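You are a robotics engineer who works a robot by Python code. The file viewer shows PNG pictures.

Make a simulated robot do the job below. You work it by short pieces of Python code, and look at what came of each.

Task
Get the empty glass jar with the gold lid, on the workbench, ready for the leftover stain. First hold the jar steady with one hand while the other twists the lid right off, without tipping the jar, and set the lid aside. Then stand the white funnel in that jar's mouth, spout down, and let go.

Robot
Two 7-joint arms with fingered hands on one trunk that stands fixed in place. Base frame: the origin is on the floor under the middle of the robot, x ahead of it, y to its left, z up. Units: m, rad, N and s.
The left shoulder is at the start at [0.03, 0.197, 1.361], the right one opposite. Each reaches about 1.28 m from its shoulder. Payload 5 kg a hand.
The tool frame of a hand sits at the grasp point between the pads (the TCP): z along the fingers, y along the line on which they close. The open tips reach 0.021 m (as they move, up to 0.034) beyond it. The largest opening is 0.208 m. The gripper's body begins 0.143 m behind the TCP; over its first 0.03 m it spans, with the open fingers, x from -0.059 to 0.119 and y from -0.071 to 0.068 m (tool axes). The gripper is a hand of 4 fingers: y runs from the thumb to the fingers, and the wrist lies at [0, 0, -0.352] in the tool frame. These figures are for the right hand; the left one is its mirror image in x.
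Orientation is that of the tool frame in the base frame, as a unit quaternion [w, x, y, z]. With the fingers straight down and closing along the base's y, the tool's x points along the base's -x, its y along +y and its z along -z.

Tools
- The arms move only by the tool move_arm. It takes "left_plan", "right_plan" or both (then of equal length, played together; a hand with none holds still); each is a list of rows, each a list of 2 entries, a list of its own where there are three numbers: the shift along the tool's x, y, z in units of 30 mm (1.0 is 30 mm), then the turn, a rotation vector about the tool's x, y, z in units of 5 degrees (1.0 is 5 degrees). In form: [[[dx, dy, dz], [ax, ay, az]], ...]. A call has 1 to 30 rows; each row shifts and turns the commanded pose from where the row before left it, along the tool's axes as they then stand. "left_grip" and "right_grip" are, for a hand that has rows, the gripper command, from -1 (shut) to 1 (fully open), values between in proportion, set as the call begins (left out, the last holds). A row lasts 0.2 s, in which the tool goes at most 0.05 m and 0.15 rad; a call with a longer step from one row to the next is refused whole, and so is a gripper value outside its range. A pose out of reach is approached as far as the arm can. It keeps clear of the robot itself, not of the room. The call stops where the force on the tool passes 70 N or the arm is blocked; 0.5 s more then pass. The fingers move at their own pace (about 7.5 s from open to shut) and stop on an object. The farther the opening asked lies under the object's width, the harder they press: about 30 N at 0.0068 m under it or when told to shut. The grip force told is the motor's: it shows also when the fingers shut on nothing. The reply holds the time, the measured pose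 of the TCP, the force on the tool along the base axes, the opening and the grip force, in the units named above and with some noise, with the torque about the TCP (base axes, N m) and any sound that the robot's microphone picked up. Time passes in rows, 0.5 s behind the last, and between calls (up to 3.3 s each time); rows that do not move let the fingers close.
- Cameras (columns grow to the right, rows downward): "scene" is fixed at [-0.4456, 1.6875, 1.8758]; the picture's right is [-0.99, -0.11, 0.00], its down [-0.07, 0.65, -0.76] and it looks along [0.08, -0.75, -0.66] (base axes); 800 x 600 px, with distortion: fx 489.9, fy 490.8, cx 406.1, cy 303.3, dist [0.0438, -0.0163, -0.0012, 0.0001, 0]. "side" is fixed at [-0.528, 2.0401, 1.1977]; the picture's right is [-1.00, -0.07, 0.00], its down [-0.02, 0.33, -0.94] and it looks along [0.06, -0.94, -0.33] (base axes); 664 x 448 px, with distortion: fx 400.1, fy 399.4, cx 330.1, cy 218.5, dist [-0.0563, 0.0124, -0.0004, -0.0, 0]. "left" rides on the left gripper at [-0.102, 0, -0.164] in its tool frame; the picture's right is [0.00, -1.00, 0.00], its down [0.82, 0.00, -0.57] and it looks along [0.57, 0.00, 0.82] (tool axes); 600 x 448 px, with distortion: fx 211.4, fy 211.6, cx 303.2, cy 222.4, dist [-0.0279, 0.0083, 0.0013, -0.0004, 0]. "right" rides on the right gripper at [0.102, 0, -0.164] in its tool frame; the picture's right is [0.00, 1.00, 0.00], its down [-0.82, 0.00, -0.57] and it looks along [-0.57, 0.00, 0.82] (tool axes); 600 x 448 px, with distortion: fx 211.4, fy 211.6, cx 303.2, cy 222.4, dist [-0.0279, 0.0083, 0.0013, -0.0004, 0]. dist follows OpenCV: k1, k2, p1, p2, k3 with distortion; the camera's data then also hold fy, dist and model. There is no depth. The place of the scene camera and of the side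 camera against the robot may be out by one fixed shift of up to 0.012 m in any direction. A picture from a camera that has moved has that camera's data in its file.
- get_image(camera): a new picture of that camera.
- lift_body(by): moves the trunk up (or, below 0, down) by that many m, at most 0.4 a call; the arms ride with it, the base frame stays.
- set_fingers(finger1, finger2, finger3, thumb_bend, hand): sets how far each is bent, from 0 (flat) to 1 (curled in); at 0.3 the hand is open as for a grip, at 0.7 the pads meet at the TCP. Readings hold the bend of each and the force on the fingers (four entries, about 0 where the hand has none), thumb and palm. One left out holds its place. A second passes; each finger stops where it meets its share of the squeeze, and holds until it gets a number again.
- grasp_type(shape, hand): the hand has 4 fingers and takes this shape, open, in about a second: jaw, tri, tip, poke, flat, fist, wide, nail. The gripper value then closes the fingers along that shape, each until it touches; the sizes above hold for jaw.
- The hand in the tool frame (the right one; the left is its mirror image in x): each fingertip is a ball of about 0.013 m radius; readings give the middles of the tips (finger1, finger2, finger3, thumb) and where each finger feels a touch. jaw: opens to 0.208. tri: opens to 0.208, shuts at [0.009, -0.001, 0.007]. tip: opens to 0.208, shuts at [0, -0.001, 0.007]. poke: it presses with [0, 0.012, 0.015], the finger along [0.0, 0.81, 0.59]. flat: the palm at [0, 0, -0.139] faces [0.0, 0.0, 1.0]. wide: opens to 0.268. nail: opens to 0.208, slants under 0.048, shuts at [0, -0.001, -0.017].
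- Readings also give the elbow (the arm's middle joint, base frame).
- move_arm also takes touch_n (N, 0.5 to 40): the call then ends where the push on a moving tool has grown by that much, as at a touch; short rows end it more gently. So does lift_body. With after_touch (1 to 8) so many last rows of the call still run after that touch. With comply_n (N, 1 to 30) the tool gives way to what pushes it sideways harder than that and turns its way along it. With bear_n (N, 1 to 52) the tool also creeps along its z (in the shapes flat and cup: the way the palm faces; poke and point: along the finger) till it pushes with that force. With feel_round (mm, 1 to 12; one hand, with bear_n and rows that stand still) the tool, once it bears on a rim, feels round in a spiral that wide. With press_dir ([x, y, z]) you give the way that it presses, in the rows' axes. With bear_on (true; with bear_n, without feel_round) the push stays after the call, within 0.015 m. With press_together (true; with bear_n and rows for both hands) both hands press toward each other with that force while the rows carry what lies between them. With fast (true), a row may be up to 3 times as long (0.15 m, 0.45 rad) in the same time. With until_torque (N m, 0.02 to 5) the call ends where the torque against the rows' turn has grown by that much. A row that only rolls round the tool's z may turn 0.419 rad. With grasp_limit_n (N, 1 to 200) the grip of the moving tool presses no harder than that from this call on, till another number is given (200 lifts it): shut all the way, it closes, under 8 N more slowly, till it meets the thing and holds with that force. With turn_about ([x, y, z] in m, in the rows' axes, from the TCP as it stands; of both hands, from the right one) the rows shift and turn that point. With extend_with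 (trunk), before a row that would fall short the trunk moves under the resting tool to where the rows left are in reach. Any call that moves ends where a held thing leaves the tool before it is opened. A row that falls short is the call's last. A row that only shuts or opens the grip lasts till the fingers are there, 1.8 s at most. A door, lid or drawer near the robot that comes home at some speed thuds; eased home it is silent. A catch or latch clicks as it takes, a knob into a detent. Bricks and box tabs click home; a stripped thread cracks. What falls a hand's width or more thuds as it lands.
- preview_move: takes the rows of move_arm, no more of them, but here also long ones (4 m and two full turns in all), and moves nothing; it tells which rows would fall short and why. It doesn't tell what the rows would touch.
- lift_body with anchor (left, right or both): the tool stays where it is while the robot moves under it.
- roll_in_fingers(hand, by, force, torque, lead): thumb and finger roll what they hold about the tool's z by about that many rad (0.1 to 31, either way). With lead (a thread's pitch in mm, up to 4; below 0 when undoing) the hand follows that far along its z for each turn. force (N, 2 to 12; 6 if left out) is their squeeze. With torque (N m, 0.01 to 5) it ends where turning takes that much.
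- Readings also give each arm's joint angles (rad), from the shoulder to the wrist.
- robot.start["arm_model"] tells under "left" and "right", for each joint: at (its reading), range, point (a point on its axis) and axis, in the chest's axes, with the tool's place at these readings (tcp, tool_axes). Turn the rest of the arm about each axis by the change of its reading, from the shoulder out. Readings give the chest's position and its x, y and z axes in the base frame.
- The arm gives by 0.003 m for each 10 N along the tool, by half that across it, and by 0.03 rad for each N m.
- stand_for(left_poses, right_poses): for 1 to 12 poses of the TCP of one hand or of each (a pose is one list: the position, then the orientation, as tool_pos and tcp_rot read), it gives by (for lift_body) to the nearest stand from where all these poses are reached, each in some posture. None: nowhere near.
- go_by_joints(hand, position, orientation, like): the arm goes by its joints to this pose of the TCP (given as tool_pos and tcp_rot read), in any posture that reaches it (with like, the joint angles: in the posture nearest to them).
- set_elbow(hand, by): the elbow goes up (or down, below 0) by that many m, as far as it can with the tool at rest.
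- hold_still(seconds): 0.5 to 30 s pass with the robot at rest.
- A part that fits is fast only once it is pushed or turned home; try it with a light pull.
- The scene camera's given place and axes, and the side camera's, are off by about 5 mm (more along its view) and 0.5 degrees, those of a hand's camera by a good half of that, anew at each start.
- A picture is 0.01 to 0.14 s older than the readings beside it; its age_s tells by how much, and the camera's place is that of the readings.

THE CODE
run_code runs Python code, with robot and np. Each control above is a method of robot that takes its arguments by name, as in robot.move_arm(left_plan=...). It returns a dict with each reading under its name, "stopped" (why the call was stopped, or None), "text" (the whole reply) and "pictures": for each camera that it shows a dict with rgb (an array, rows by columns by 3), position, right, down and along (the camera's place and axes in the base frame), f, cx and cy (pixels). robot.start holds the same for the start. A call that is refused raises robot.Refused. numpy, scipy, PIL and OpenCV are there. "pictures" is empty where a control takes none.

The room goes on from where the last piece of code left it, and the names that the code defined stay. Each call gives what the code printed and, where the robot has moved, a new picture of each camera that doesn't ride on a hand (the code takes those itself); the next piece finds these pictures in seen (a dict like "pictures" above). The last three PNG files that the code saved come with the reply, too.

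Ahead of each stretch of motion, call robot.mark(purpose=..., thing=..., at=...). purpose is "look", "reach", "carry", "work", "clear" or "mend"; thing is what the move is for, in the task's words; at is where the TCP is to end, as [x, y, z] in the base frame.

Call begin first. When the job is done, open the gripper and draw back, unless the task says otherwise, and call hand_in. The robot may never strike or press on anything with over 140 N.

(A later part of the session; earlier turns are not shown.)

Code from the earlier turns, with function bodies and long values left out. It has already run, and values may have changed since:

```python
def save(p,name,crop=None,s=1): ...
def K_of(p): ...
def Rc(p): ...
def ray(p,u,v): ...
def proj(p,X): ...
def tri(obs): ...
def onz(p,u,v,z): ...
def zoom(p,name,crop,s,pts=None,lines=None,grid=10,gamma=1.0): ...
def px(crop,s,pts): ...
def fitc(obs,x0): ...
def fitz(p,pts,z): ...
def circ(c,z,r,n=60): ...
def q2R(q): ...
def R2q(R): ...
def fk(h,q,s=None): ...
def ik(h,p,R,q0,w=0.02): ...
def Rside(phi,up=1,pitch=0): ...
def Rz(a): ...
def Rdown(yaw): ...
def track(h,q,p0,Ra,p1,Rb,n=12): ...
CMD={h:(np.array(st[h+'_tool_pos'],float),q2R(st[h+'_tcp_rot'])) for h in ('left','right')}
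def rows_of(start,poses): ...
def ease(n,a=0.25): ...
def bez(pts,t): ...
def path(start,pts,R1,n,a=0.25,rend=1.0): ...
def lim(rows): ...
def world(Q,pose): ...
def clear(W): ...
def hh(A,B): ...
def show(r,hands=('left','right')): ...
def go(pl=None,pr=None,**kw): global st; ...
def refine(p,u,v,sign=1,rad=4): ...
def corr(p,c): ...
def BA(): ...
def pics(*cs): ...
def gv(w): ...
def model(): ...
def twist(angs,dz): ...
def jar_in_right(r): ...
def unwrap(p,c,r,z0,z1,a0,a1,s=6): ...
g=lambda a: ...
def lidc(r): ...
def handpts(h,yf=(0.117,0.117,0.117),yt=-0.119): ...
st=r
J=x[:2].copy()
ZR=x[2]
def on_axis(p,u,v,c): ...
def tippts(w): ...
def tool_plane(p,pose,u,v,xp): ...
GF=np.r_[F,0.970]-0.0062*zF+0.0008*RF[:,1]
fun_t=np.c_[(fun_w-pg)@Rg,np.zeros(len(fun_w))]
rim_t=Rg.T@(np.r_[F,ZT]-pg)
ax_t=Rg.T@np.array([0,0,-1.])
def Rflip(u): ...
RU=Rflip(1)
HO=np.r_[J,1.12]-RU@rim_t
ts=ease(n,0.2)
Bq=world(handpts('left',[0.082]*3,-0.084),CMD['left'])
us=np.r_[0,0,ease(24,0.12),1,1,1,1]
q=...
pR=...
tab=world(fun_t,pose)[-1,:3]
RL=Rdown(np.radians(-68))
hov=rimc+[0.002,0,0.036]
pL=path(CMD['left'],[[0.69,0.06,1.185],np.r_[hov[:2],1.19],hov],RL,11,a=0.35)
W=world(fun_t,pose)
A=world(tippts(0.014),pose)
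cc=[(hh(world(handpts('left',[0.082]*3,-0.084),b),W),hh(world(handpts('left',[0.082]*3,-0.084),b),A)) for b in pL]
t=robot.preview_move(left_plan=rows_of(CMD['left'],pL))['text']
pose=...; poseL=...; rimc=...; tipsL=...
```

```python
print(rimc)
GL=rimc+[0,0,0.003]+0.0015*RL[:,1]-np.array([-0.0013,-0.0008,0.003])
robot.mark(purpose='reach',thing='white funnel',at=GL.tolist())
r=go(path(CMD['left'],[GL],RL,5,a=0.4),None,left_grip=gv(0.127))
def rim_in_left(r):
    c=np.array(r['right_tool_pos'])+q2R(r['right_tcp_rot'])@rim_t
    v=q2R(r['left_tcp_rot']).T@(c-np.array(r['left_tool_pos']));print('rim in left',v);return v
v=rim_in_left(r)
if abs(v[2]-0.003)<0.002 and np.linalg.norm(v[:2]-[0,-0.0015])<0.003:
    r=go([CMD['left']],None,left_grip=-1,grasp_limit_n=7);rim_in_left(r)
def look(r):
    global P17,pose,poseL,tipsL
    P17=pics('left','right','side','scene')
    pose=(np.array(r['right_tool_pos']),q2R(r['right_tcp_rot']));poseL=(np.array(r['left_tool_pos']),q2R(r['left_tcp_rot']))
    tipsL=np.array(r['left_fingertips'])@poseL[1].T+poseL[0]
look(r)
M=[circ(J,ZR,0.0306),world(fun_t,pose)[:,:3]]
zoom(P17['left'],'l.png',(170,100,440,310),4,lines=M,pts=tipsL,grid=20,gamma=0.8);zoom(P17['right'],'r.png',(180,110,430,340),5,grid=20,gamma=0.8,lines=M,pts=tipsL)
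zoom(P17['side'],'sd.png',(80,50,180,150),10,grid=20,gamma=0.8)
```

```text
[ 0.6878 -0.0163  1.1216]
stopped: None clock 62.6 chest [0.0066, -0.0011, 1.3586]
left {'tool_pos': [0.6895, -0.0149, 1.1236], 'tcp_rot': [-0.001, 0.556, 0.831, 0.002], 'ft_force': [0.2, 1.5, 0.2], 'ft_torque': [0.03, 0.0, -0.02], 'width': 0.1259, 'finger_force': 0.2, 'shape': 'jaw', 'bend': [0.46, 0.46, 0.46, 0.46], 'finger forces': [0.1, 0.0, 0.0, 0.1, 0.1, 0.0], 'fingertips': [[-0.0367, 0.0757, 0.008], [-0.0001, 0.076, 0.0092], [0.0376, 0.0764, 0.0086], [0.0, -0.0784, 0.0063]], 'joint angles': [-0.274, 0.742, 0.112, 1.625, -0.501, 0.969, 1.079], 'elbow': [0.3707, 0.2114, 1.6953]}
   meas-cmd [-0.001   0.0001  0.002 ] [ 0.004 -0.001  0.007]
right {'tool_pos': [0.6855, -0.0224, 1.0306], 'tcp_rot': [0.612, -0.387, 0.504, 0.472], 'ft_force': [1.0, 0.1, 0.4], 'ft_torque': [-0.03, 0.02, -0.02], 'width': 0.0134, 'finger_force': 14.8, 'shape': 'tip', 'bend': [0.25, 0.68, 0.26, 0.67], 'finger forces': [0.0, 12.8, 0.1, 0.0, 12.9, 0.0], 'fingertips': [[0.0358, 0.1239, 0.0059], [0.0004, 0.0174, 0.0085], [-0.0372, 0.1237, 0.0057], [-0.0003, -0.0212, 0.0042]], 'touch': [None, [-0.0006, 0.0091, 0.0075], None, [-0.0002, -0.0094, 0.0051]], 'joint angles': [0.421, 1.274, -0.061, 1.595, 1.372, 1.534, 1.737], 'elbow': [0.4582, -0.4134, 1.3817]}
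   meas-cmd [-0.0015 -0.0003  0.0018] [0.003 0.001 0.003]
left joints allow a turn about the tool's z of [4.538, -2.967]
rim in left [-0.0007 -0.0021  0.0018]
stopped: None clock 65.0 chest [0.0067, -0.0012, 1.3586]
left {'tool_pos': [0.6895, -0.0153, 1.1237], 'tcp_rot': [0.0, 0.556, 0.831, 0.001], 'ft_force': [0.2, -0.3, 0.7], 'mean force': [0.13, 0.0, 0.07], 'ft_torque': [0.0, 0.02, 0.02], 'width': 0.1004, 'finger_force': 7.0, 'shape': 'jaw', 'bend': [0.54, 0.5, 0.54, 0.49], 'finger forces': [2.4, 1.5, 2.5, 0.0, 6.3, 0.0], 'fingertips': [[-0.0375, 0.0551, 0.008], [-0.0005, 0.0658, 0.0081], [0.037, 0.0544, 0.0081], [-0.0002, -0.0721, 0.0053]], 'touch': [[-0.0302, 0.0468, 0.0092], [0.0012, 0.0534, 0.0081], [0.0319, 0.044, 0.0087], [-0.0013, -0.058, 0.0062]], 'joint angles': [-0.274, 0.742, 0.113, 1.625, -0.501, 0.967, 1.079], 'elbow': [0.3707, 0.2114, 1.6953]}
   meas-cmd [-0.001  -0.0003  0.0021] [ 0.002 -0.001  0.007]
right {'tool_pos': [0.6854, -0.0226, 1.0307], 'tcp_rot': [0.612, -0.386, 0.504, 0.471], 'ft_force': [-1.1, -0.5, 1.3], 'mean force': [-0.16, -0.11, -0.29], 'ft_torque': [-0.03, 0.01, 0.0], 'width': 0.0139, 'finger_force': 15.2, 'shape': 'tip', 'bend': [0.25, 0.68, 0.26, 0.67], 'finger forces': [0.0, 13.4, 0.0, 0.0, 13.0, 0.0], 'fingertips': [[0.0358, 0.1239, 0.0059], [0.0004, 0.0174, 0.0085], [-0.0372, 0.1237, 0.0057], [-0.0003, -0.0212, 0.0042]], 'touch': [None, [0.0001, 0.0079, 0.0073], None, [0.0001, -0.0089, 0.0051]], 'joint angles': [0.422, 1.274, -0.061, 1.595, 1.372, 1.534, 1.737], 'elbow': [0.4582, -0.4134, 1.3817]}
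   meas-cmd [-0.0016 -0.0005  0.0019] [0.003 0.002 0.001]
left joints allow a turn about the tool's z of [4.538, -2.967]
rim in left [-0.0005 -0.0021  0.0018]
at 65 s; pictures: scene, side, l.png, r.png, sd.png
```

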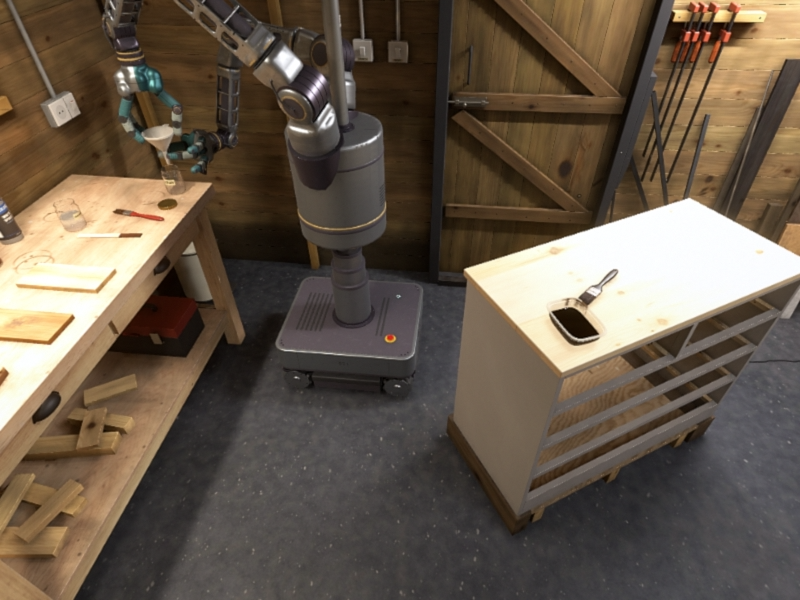

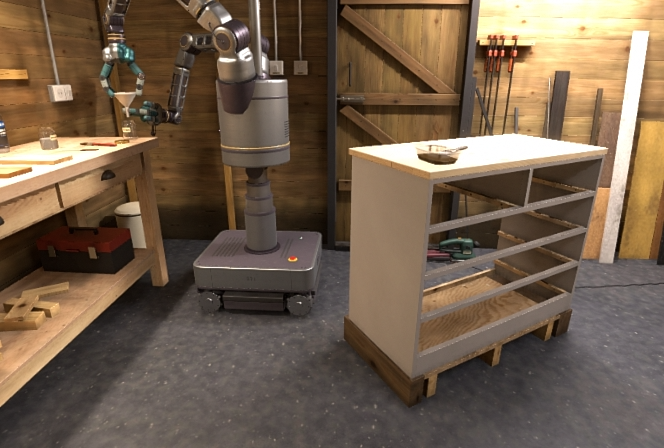

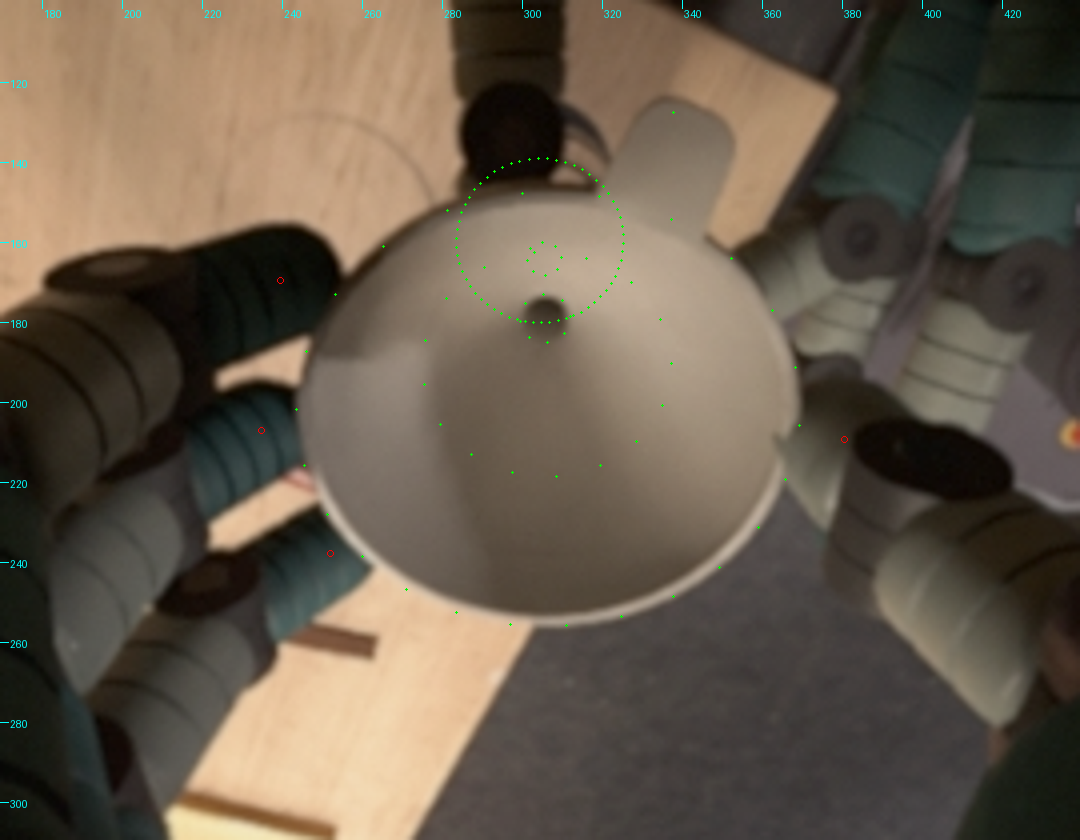

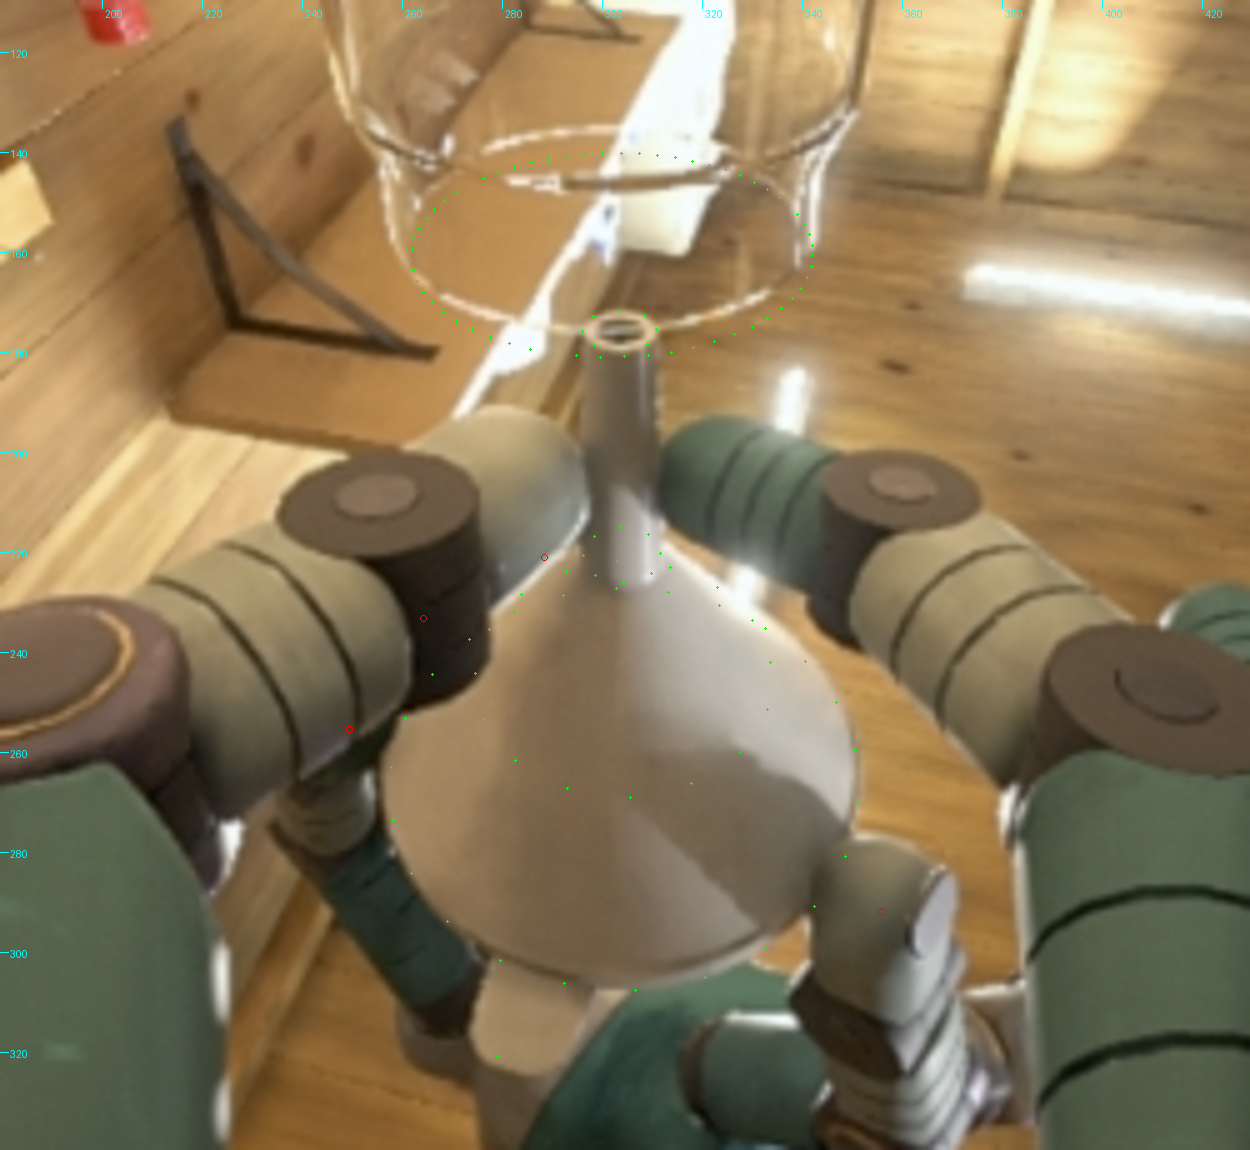

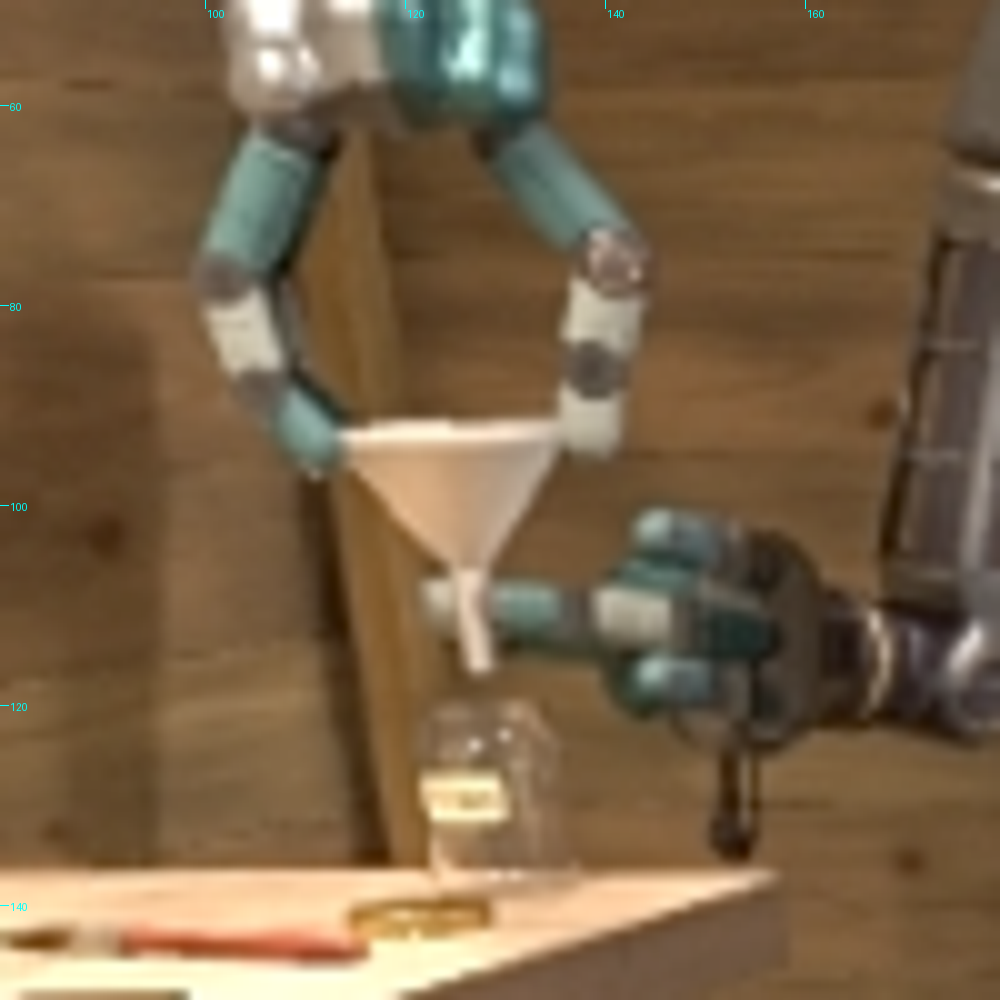

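```python
fun_l=np.c_[(world(fun_t,pose)[:,:3]-poseL[0])@poseL[1],np.zeros(len(fun_t))]
hd=np.array([np.cos(np.radians(78)),np.sin(np.radians(78)),0])
BK=HO-0.17*hd+[0,0,0.015]
pR=path(CMD['right'],[BK],RU,10,a=0.3);pR=pR+[pR[-1]]*3
DN=GL+[0.0018,0.0003,0];DN[2]=1.034-0.0021
pL=[CMD['left']]*4+path(CMD['left'],[DN],RL,9,a=0.4)
q=np.array(st['right_joint angles']);cc=[]
for a,b in zip(pR,pL):
    A=np.vstack([world(tippts(0.04),a),world(handpts('right',(0.124,0.033,0.124),-0.035),a)]);Bq=world(handpts('left',(0.055,0.066,0.055),-0.072),b);q,e=ik('right',a[0],a[1],q)
    print(clear(A)[:2],hh(A,Bq),hh(A,world(fun_l,b)),fk('right',q)[2][3].round(2));cc+=[clear(A)[:2].min(),hh(A,Bq),hh(A,world(fun_l,b))+0.012]
t=robot.preview_move(left_plan=rows_of(CMD['left'],pL),right_plan=rows_of(CMD['right'],pR))['text'];print(t,min(cc))
if t.startswith('every') and min(cc)>0.015:
    robot.mark(purpose='clear',thing='white funnel',at=HO.tolist())
    r=go(None,[CMD['right']],right_grip=gv(0.045))
    if r['left_finger forces'][4]>4 and abs(r['left_width']-0.1004)<0.004:
        robot.mark(purpose='carry',thing='white funnel',at=(DN-[0,0,0.007]).tolist())
        r=go(pL,pR,right_grip=gv(0.12))
    look(r)
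    M=[circ(J,ZR,0.0306),world(fun_l,poseL)[:,:3]]
    zoom(P17['left'],'l.png',(170,100,440,310),4,lines=M,pts=tipsL,grid=20,gamma=0.8);zoom(P17['right'],'r.png',(210,50,400,240),6,grid=20,gamma=0.8,lines=M,pts=tipsL)
    zoom(P17['side'],'sd.png',(80,70,180,150),10,grid=20,gamma=0.8)
```

```text
[0.047 0.026] 0.051 0.016 [ 0.46 -0.42  1.38]
[0.06  0.029] 0.051 0.019 [ 0.46 -0.42  1.38]
[0.081 0.034] 0.05 0.03 [ 0.45 -0.43  1.39]
[0.089 0.044] 0.052 0.045 [ 0.44 -0.44  1.39]
[0.098 0.058] 0.057 0.054 [ 0.44 -0.45  1.39]
[0.104 0.075] 0.063 0.063 [ 0.43 -0.46  1.39]
[0.11  0.093] 0.07 0.065 [ 0.43 -0.47  1.39]
[0.119 0.112] 0.079 0.073 [ 0.42 -0.48  1.39]
[0.124 0.125] 0.083 0.081 [ 0.42 -0.48  1.39]
[0.126 0.131] 0.083 0.086 [ 0.42 -0.48  1.39]
[0.126 0.131] 0.079 0.085 [ 0.42 -0.48  1.39]
[0.126 0.131] 0.078 0.086 [ 0.42 -0.48  1.39]
[0.126 0.131] 0.077 0.086 [ 0.42 -0.48  1.39]
every row is in reach
left fingertips at the last pose, as now bent (base frame): [[0.756, -0.029, 1.027], [0.752, 0.01, 1.027], [0.727, 0.04, 1.027], [0.625, -0.042, 1.029]]
right fingertips at the last pose, as now bent (base frame): [[0.534, -0.144, 1.011], [0.636, -0.177, 1.047], [0.531, -0.158, 1.084], [0.673, -0.19, 1.047]] 0.026
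stopped: None clock 67.3 chest [0.0067, -0.0012, 1.3586]
left {'tool_pos': [0.6895, -0.0152, 1.1236], 'tcp_rot': [0.0, 0.556, 0.831, 0.001], 'ft_force': [-0.5, -0.1, 0.1], 'mean force': [0.17, 0.08, -0.02], 'ft_torque': [0.02, 0.02, 0.01], 'width': 0.0986, 'finger_force': 6.8, 'shape': 'jaw', 'bend': [0.54, 0.5, 0.54, 0.49], 'finger forces': [2.2, 1.5, 2.8, 0.0, 6.7, 0.0], 'fingertips': [[-0.0366, 0.0531, 0.0084], [0.0003, 0.0651, 0.0079], [0.0371, 0.0529, 0.009], [0.0003, -0.07, 0.0054]], 'touch': [[-0.0308, 0.0442, 0.0073], [0.0008, 0.0531, 0.0084], [0.032, 0.0424, 0.0087], [-0.0022, -0.0569, 0.0056]], 'joint angles': [-0.274, 0.742, 0.112, 1.625, -0.501, 0.967, 1.079], 'elbow': [0.3707, 0.2114, 1.6953]}
   meas-cmd [-0.001  -0.0002  0.002 ] [ 0.002 -0.001  0.007]
right {'tool_pos': [0.6853, -0.0214, 1.0301], 'tcp_rot': [0.612, -0.387, 0.504, 0.472], 'ft_force': [0.8, -0.2, 0.7], 'mean force': [-0.25, -0.14, 0.04], 'ft_torque': [0.05, 0.0, 0.0], 'width': 0.0448, 'finger_force': 0.0, 'shape': 'tip', 'bend': [0.0, 0.61, 0.0, 0.61], 'finger forces': [0.1, 0.0, 0.0, 0.1, 0.0, 0.0], 'fingertips': [[0.0373, 0.1644, -0.0191], [0.0004, 0.0352, 0.0077], [-0.0373, 0.1642, -0.0202], [-0.0001, -0.0367, 0.0054]], 'joint angles': [0.421, 1.274, -0.059, 1.597, 1.374, 1.534, 1.737], 'elbow': [0.4575, -0.4136, 1.3865]}
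   meas-cmd [-0.0017  0.0007  0.0013] [0.003 0.001 0.003]
right joints allow a turn about the tool's z of [1.222, -5.934]
stopped: None clock 70.3 chest [0.0066, -0.0012, 1.36]
left {'tool_pos': [0.6909, -0.0147, 1.0342], 'tcp_rot': [-0.001, 0.556, 0.831, 0.002], 'ft_force': [-0.9, -0.9, 0.2], 'ft_torque': [-0.01, 0.03, -0.02], 'width': 0.0986, 'finger_force': 6.8, 'shape': 'jaw', 'bend': [0.54, 0.5, 0.54, 0.49], 'finger forces': [2.2, 1.6, 2.9, 0.0, 6.7, 0.0], 'fingertips': [[-0.0366, 0.0531, 0.0084], [0.0003, 0.0651, 0.0079], [0.0371, 0.0529, 0.009], [0.0003, -0.07, 0.0054]], 'touch': [[-0.0302, 0.0438, 0.0078], [0.0013, 0.0531, 0.0083], [0.0311, 0.0425, 0.0094], [-0.0009, -0.0569, 0.0059]], 'joint angles': [-0.246, 0.85, 0.087, 1.651, -0.559, 0.833, 1.117], 'elbow': [0.4069, 0.1994, 1.6618]}
   meas-cmd [-0.0014 -0.      0.0023] [ 0.004 -0.001  0.007]
right {'tool_pos': [0.6514, -0.1893, 1.0454], 'tcp_rot': [0.612, -0.386, 0.504, 0.471], 'ft_force': [-0.3, 0.5, 1.0], 'ft_torque': [-0.03, -0.01, 0.02], 'width': 0.1193, 'finger_force': 0.1, 'shape': 'tip', 'bend': [0.0, 0.47, 0.0, 0.47], 'finger forces': [0.1, 0.0, 0.0, 0.0, 0.0, 0.0], 'fingertips': [[0.0373, 0.1644, -0.0191], [0.0005, 0.0733, 0.0089], [-0.0373, 0.1641, -0.0187], [-0.0004, -0.0749, 0.006]], 'joint angles': [0.576, 1.197, -0.161, 1.522, 1.225, 1.717, 1.826], 'elbow': [0.4132, -0.4852, 1.3999]}
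   meas-cmd [-0.0003 -0.0009  0.0016] [0.003 0.002 0.001]
left joints allow a turn about the tool's z of [4.538, -2.967]
right joints allow a turn about the tool's z of [1.222, -6.109]
at 70 s; pictures: scene, side, l.png, r.png, sd.png
```

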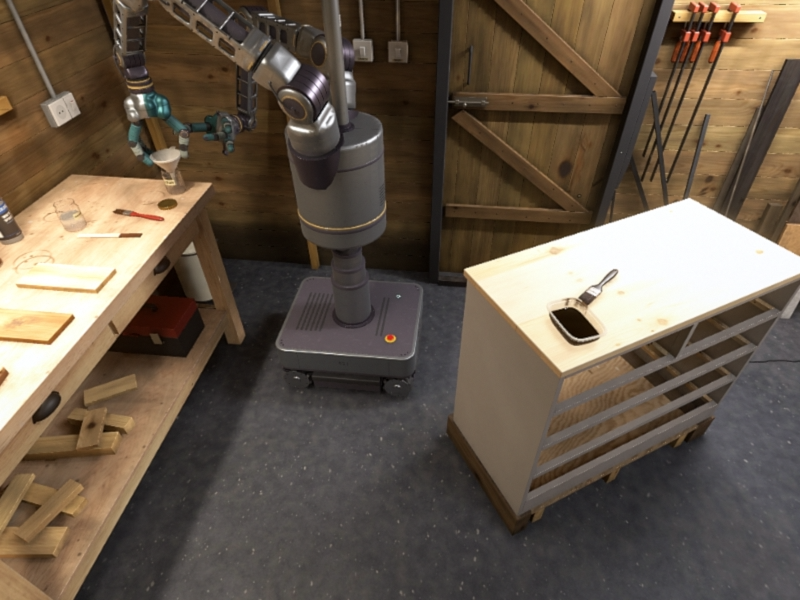

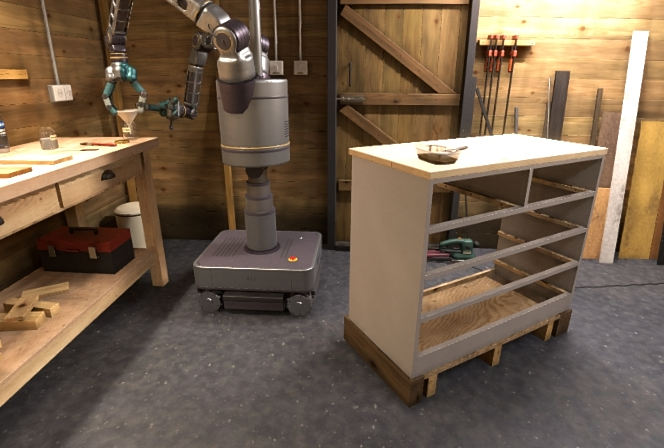

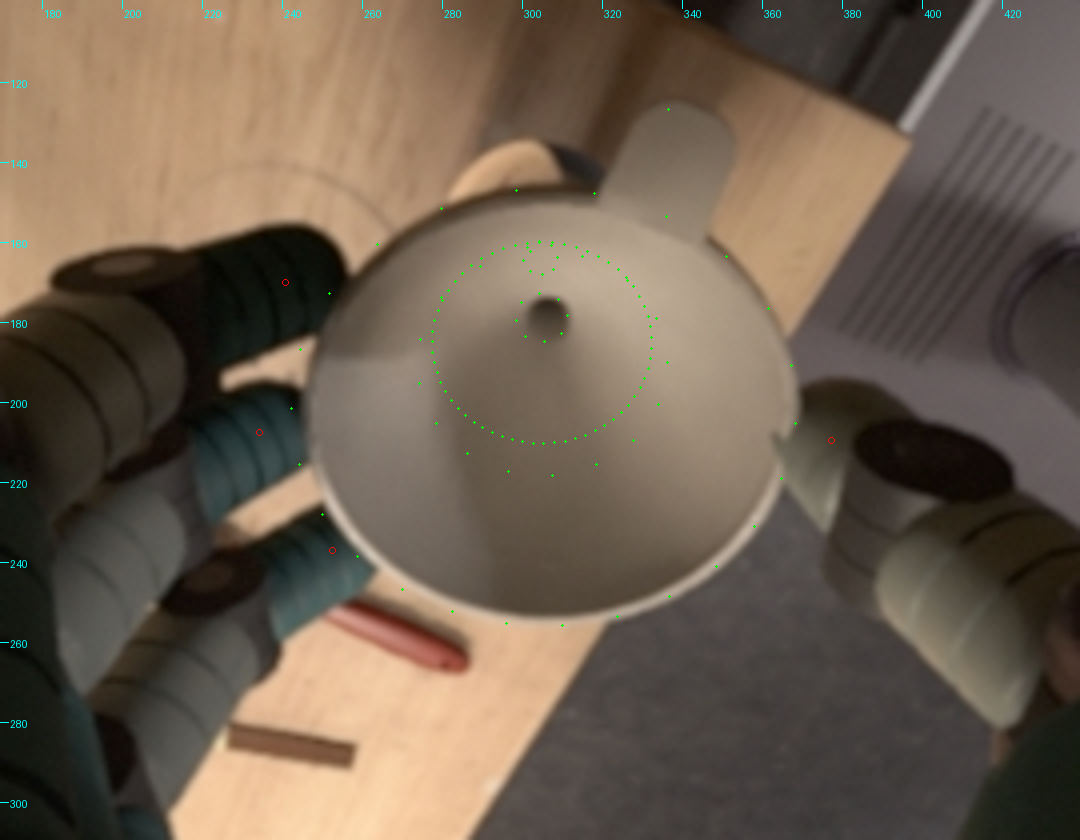

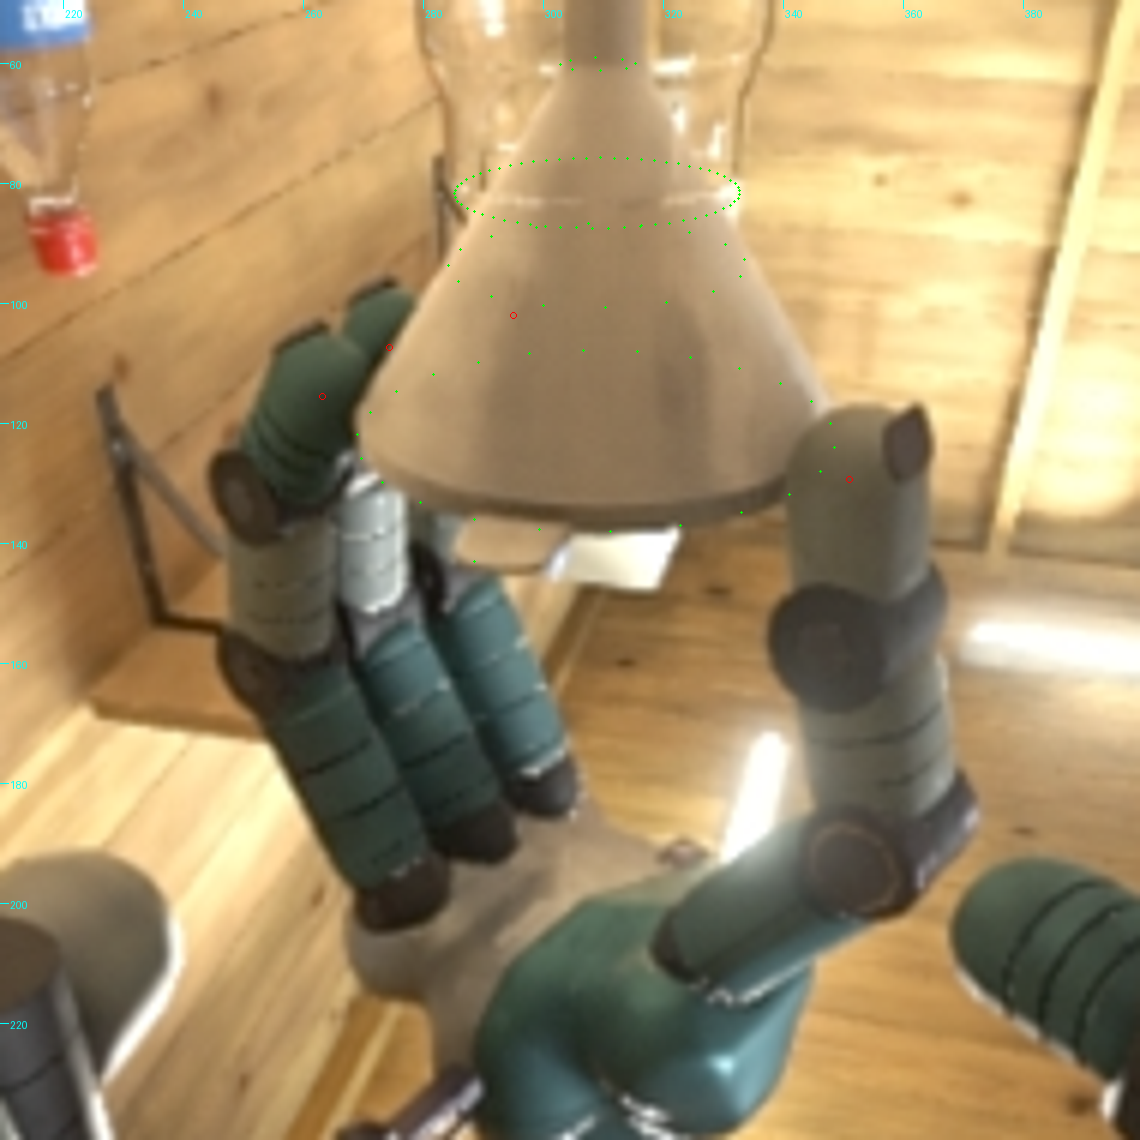

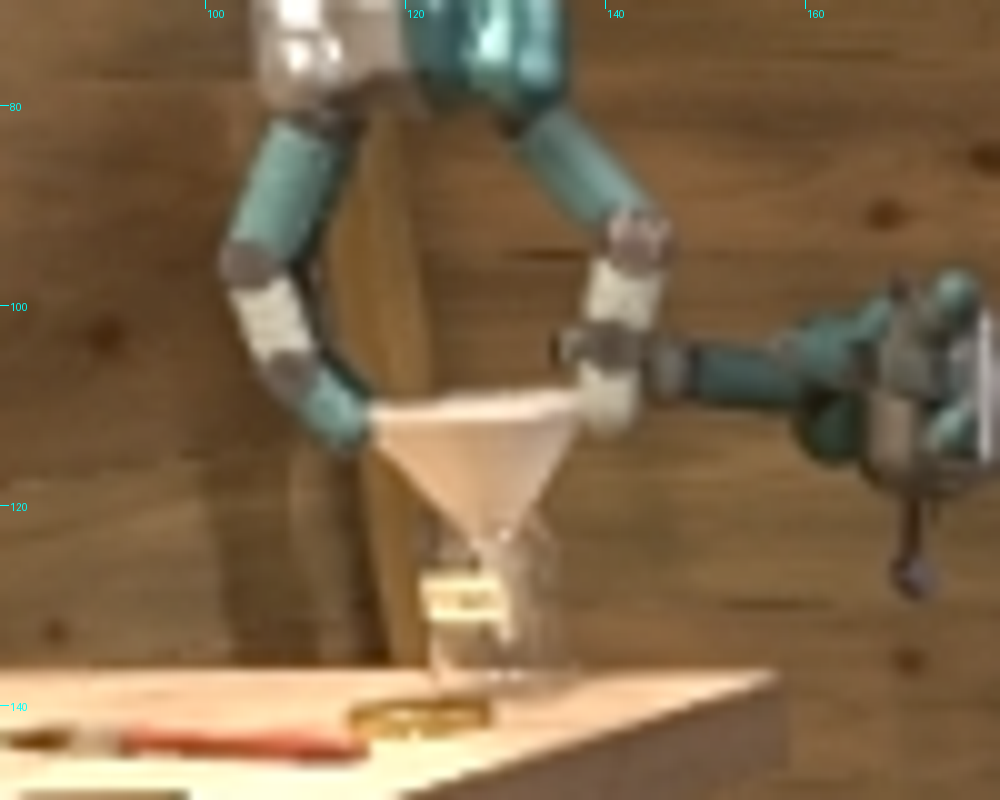

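```python
p0=CMD['left'][0]
pL=[(p0+np.array([0.0017,-0.0003,0])*min(1,(i+1)/3)+[0,0,-0.0016*(i+1)],RL) for i in range(10)]
robot.mark(purpose='carry',thing='white funnel',at=(p0+[0.0017,-0.0003,-0.01]).tolist())
r=go(pL,None,touch_n=1.8)
look(r)
M=[circ(J,ZR,0.0306),world(fun_l,poseL)[:,:3]]
zoom(P17['left'],'l.png',(170,100,440,310),4,lines=M,pts=tipsL,grid=20,gamma=0.8);zoom(P17['right'],'r.png',(220,0,400,170),6,grid=20,gamma=1.2)
```

```text
stopped: stopped in row 7 (left hand): the force on the tool changed by as much as was asked; the commanded pose now lies on the row's line, as far along as the tool got clock 72.2 chest [0.0065, -0.0011, 1.3599]
left {'tool_pos': [0.6916, -0.0144, 1.027], 'tcp_rot': [-0.001, 0.556, 0.831, 0.002], 'ft_force': [0.4, 0.4, 0.7], 'ft_torque': [0.02, -0.03, -0.02], 'width': 0.0986, 'finger_force': 7.1, 'shape': 'jaw', 'bend': [0.54, 0.5, 0.54, 0.49], 'finger forces': [2.3, 1.6, 2.9, 0.1, 6.6, 0.0], 'fingertips': [[-0.0366, 0.0531, 0.0084], [0.0003, 0.0651, 0.0079], [0.0371, 0.0529, 0.009], [0.0003, -0.07, 0.0054]], 'touch': [[-0.0306, 0.0434, 0.0086], [0.0013, 0.053, 0.0084], [0.0324, 0.0432, 0.0093], [-0.0012, -0.0567, 0.0054]], 'joint angles': [-0.246, 0.862, 0.084, 1.646, -0.56, 0.824, 1.117], 'elbow': [0.4091, 0.1981, 1.6567]}
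   meas-cmd [0. 0. 0.] [0. 0. 0.]
right {'tool_pos': [0.6514, -0.1892, 1.0454], 'tcp_rot': [0.612, -0.386, 0.504, 0.471], 'ft_force': [-0.1, 0.1, 0.1], 'ft_torque': [0.03, -0.01, -0.06], 'width': 0.1193, 'finger_force': 0.0, 'shape': 'tip', 'bend': [0.0, 0.47, 0.0, 0.47], 'finger forces': [0.0, 0.0, 0.0, 0.1, 0.0, 0.0], 'fingertips': [[0.0373, 0.1644, -0.0191], [0.0005, 0.0733, 0.0089], [-0.0373, 0.1641, -0.0187], [-0.0004, -0.0749, 0.006]], 'joint angles': [0.576, 1.197, -0.161, 1.522, 1.225, 1.717, 1.826], 'elbow': [0.4132, -0.4852, 1.3999]}
   meas-cmd [-0.0003 -0.0008  0.0016] [0.003 0.002 0.001]
left joints allow a turn about the tool's z of [4.538, -2.967]
stopped in row 7 (left hand) the force on the tool changed by as much as was asked; the commanded pose now lies on the row's line, as far along as the tool got
at 72 s; pictures: scene, side, l.png, r.png
```

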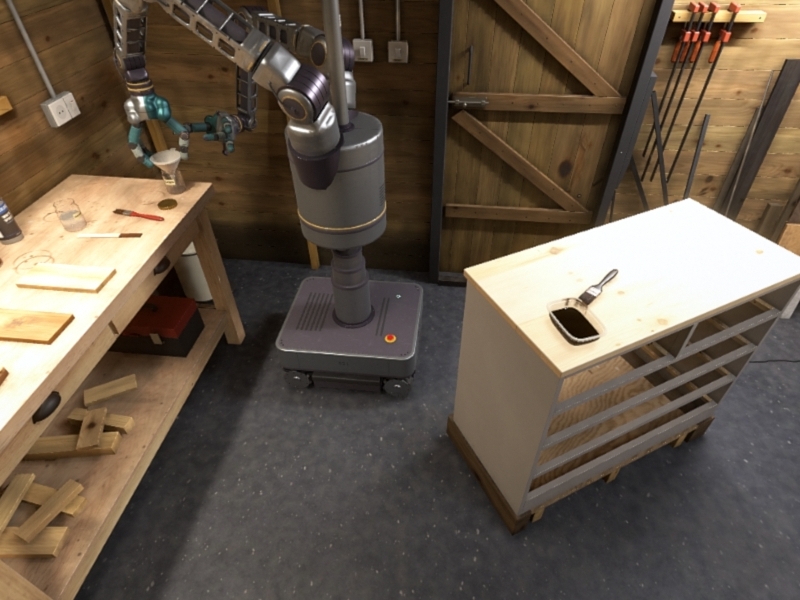

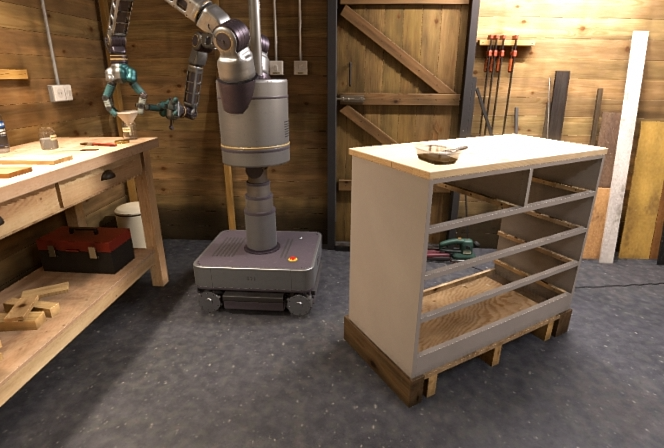

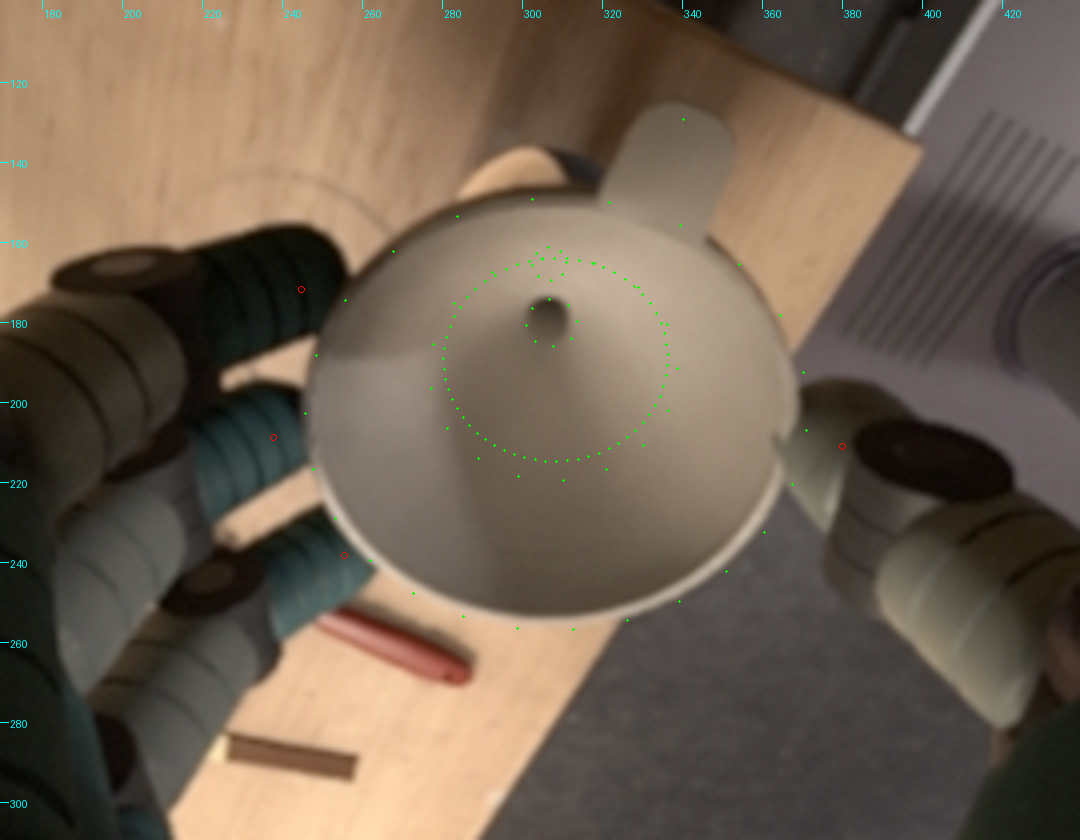

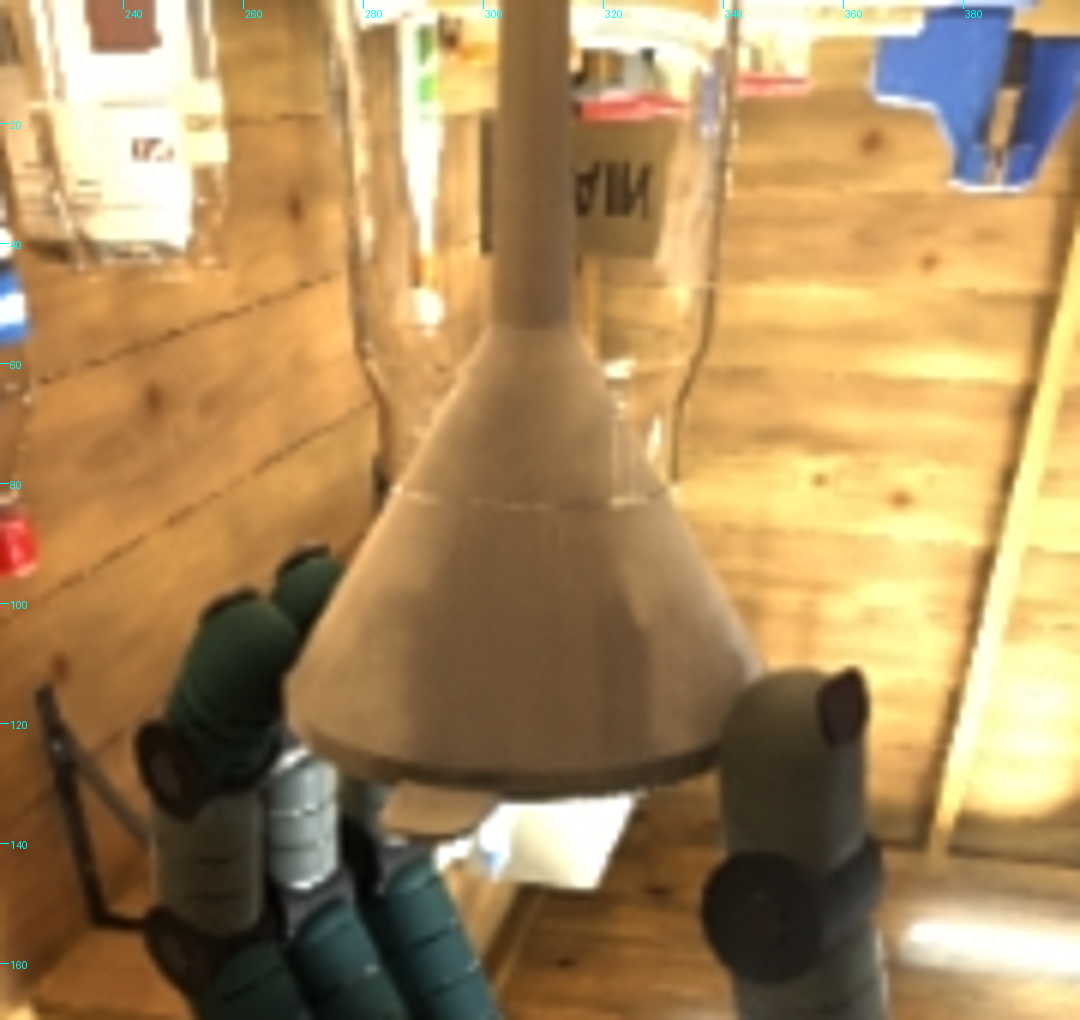

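```python
UP=np.array([0.69,0.03,1.19])
robot.mark(purpose='clear',thing='white funnel',at=UP.tolist())
r=go([CMD['left']],None,left_grip=gv(0.14))
if max(r['left_finger forces'])<0.5 and r['left_width']>0.13:
    pL=path(CMD['left'],[CMD['left'][0]+[0,0,0.1],UP],CMD['left'][1],10,a=0.35)
    r=go(pL,[CMD['right']]*10,left_grip=1,right_grip=1)
look(r)
Jc=np.array([0.6897,-0.0154])
M=[circ(Jc,1.0245,0.0568)]
zoom(P17['left'],'l.png',(0,0,600,448),2,lines=M,grid=50,gamma=0.8);zoom(P17['right'],'r.png',(220,0,400,170),6,grid=20,gamma=1.2)
zoom(P17['scene'],'s.png',(0,120,240,300),5,grid=0)
```

```text
stopped: None clock 73.9 chest [0.0065, -0.0011, 1.36]
left {'tool_pos': [0.6916, -0.0145, 1.0268], 'tcp_rot': [0.0, 0.556, 0.831, 0.001], 'ft_force': [0.5, -0.4, 0.4], 'mean force': [0.17, 0.25, 0.08], 'ft_torque': [0.01, 0.01, 0.02], 'width': 0.1395, 'finger_force': 0.0, 'shape': 'jaw', 'bend': [0.43, 0.43, 0.43, 0.43], 'finger forces': [0.0, 0.0, 0.1, 0.0, 0.0, 0.0], 'fingertips': [[-0.0373, 0.0822, 0.0091], [0.0002, 0.0827, 0.0078], [0.0369, 0.0822, 0.0094], [0.001, -0.0857, 0.0059]], 'joint angles': [-0.246, 0.862, 0.084, 1.646, -0.56, 0.822, 1.117], 'elbow': [0.4091, 0.1981, 1.6567]}
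   meas-cmd [ 0.     -0.0001 -0.0002] [-0.003 -0.001 -0.   ]
right {'tool_pos': [0.6513, -0.1892, 1.0455], 'tcp_rot': [0.612, -0.386, 0.504, 0.471], 'ft_force': [0.7, 0.8, -0.7], 'mean force': [0.03, -0.14, -0.07], 'ft_torque': [0.01, -0.03, 0.01], 'width': 0.1193, 'finger_force': 0.0, 'shape': 'tip', 'bend': [0.0, 0.47, 0.0, 0.47], 'finger forces': [0.0, 0.1, 0.0, 0.0, 0.1, 0.0], 'fingertips': [[0.0373, 0.1644, -0.0191], [0.0005, 0.0733, 0.0089], [-0.0373, 0.1641, -0.0187], [-0.0004, -0.0749, 0.006]], 'joint angles': [0.576, 1.197, -0.161, 1.522, 1.225, 1.717, 1.826], 'elbow': [0.4132, -0.4852, 1.3999]}
   meas-cmd [-0.0004 -0.0008  0.0017] [0.003 0.002 0.001]
left joints allow a turn about the tool's z of [4.538, -2.967]
stopped: None clock 76.4 chest [0.006, -0.0007, 1.3604]
left {'tool_pos': [0.6912, 0.0294, 1.1903], 'tcp_rot': [0.001, 0.556, 0.831, 0.002], 'ft_force': [0.8, -0.1, -0.2], 'ft_torque': [0.03, 0.0, -0.02], 'width': 0.2075, 'finger_force': 0.1, 'shape': 'jaw', 'bend': [0.3, 0.3, 0.3, 0.3], 'finger forces': [0.0, 0.0, 0.0, 0.0, 0.1, 0.1], 'fingertips': [[-0.0367, 0.1162, 0.0093], [0.0003, 0.1168, 0.0087], [0.037, 0.1173, 0.0088], [0.0006, -0.1198, 0.0054]], 'joint angles': [-0.218, 0.639, 0.148, 1.614, -0.483, 1.065, 1.007], 'elbow': [0.3401, 0.2488, 1.7236]}
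   meas-cmd [ 0.0012 -0.0006  0.0003] [-0.002 -0.003 -0.   ]
right {'tool_pos': [0.6514, -0.1892, 1.0454], 'tcp_rot': [0.612, -0.387, 0.504, 0.472], 'ft_force': [-0.3, -0.1, -0.1], 'ft_torque': [0.0, 0.01, -0.01], 'width': 0.2074, 'finger_force': 0.1, 'shape': 'tip', 'bend': [0.0, 0.3, 0.0, 0.3], 'finger forces': [0.0, 0.0, 0.0, 0.0, 0.1, 0.0], 'fingertips': [[0.0373, 0.1644, -0.0191], [-0.0014, 0.1165, 0.0084], [-0.0373, 0.1641, -0.0187], [-0.0004, -0.12, 0.0061]], 'joint angles': [0.576, 1.199, -0.161, 1.518, 1.223, 1.717, 1.826], 'elbow': [0.4132, -0.4852, 1.3999]}
   meas-cmd [-0.0003 -0.0008  0.0016] [0.003 0.001 0.003]
left joints allow a turn about the tool's z of [4.363, -3.142]
right joints allow a turn about the tool's z of [1.222, -6.109]
at 76 s; pictures: scene, side, l.png, r.png, s.png
```

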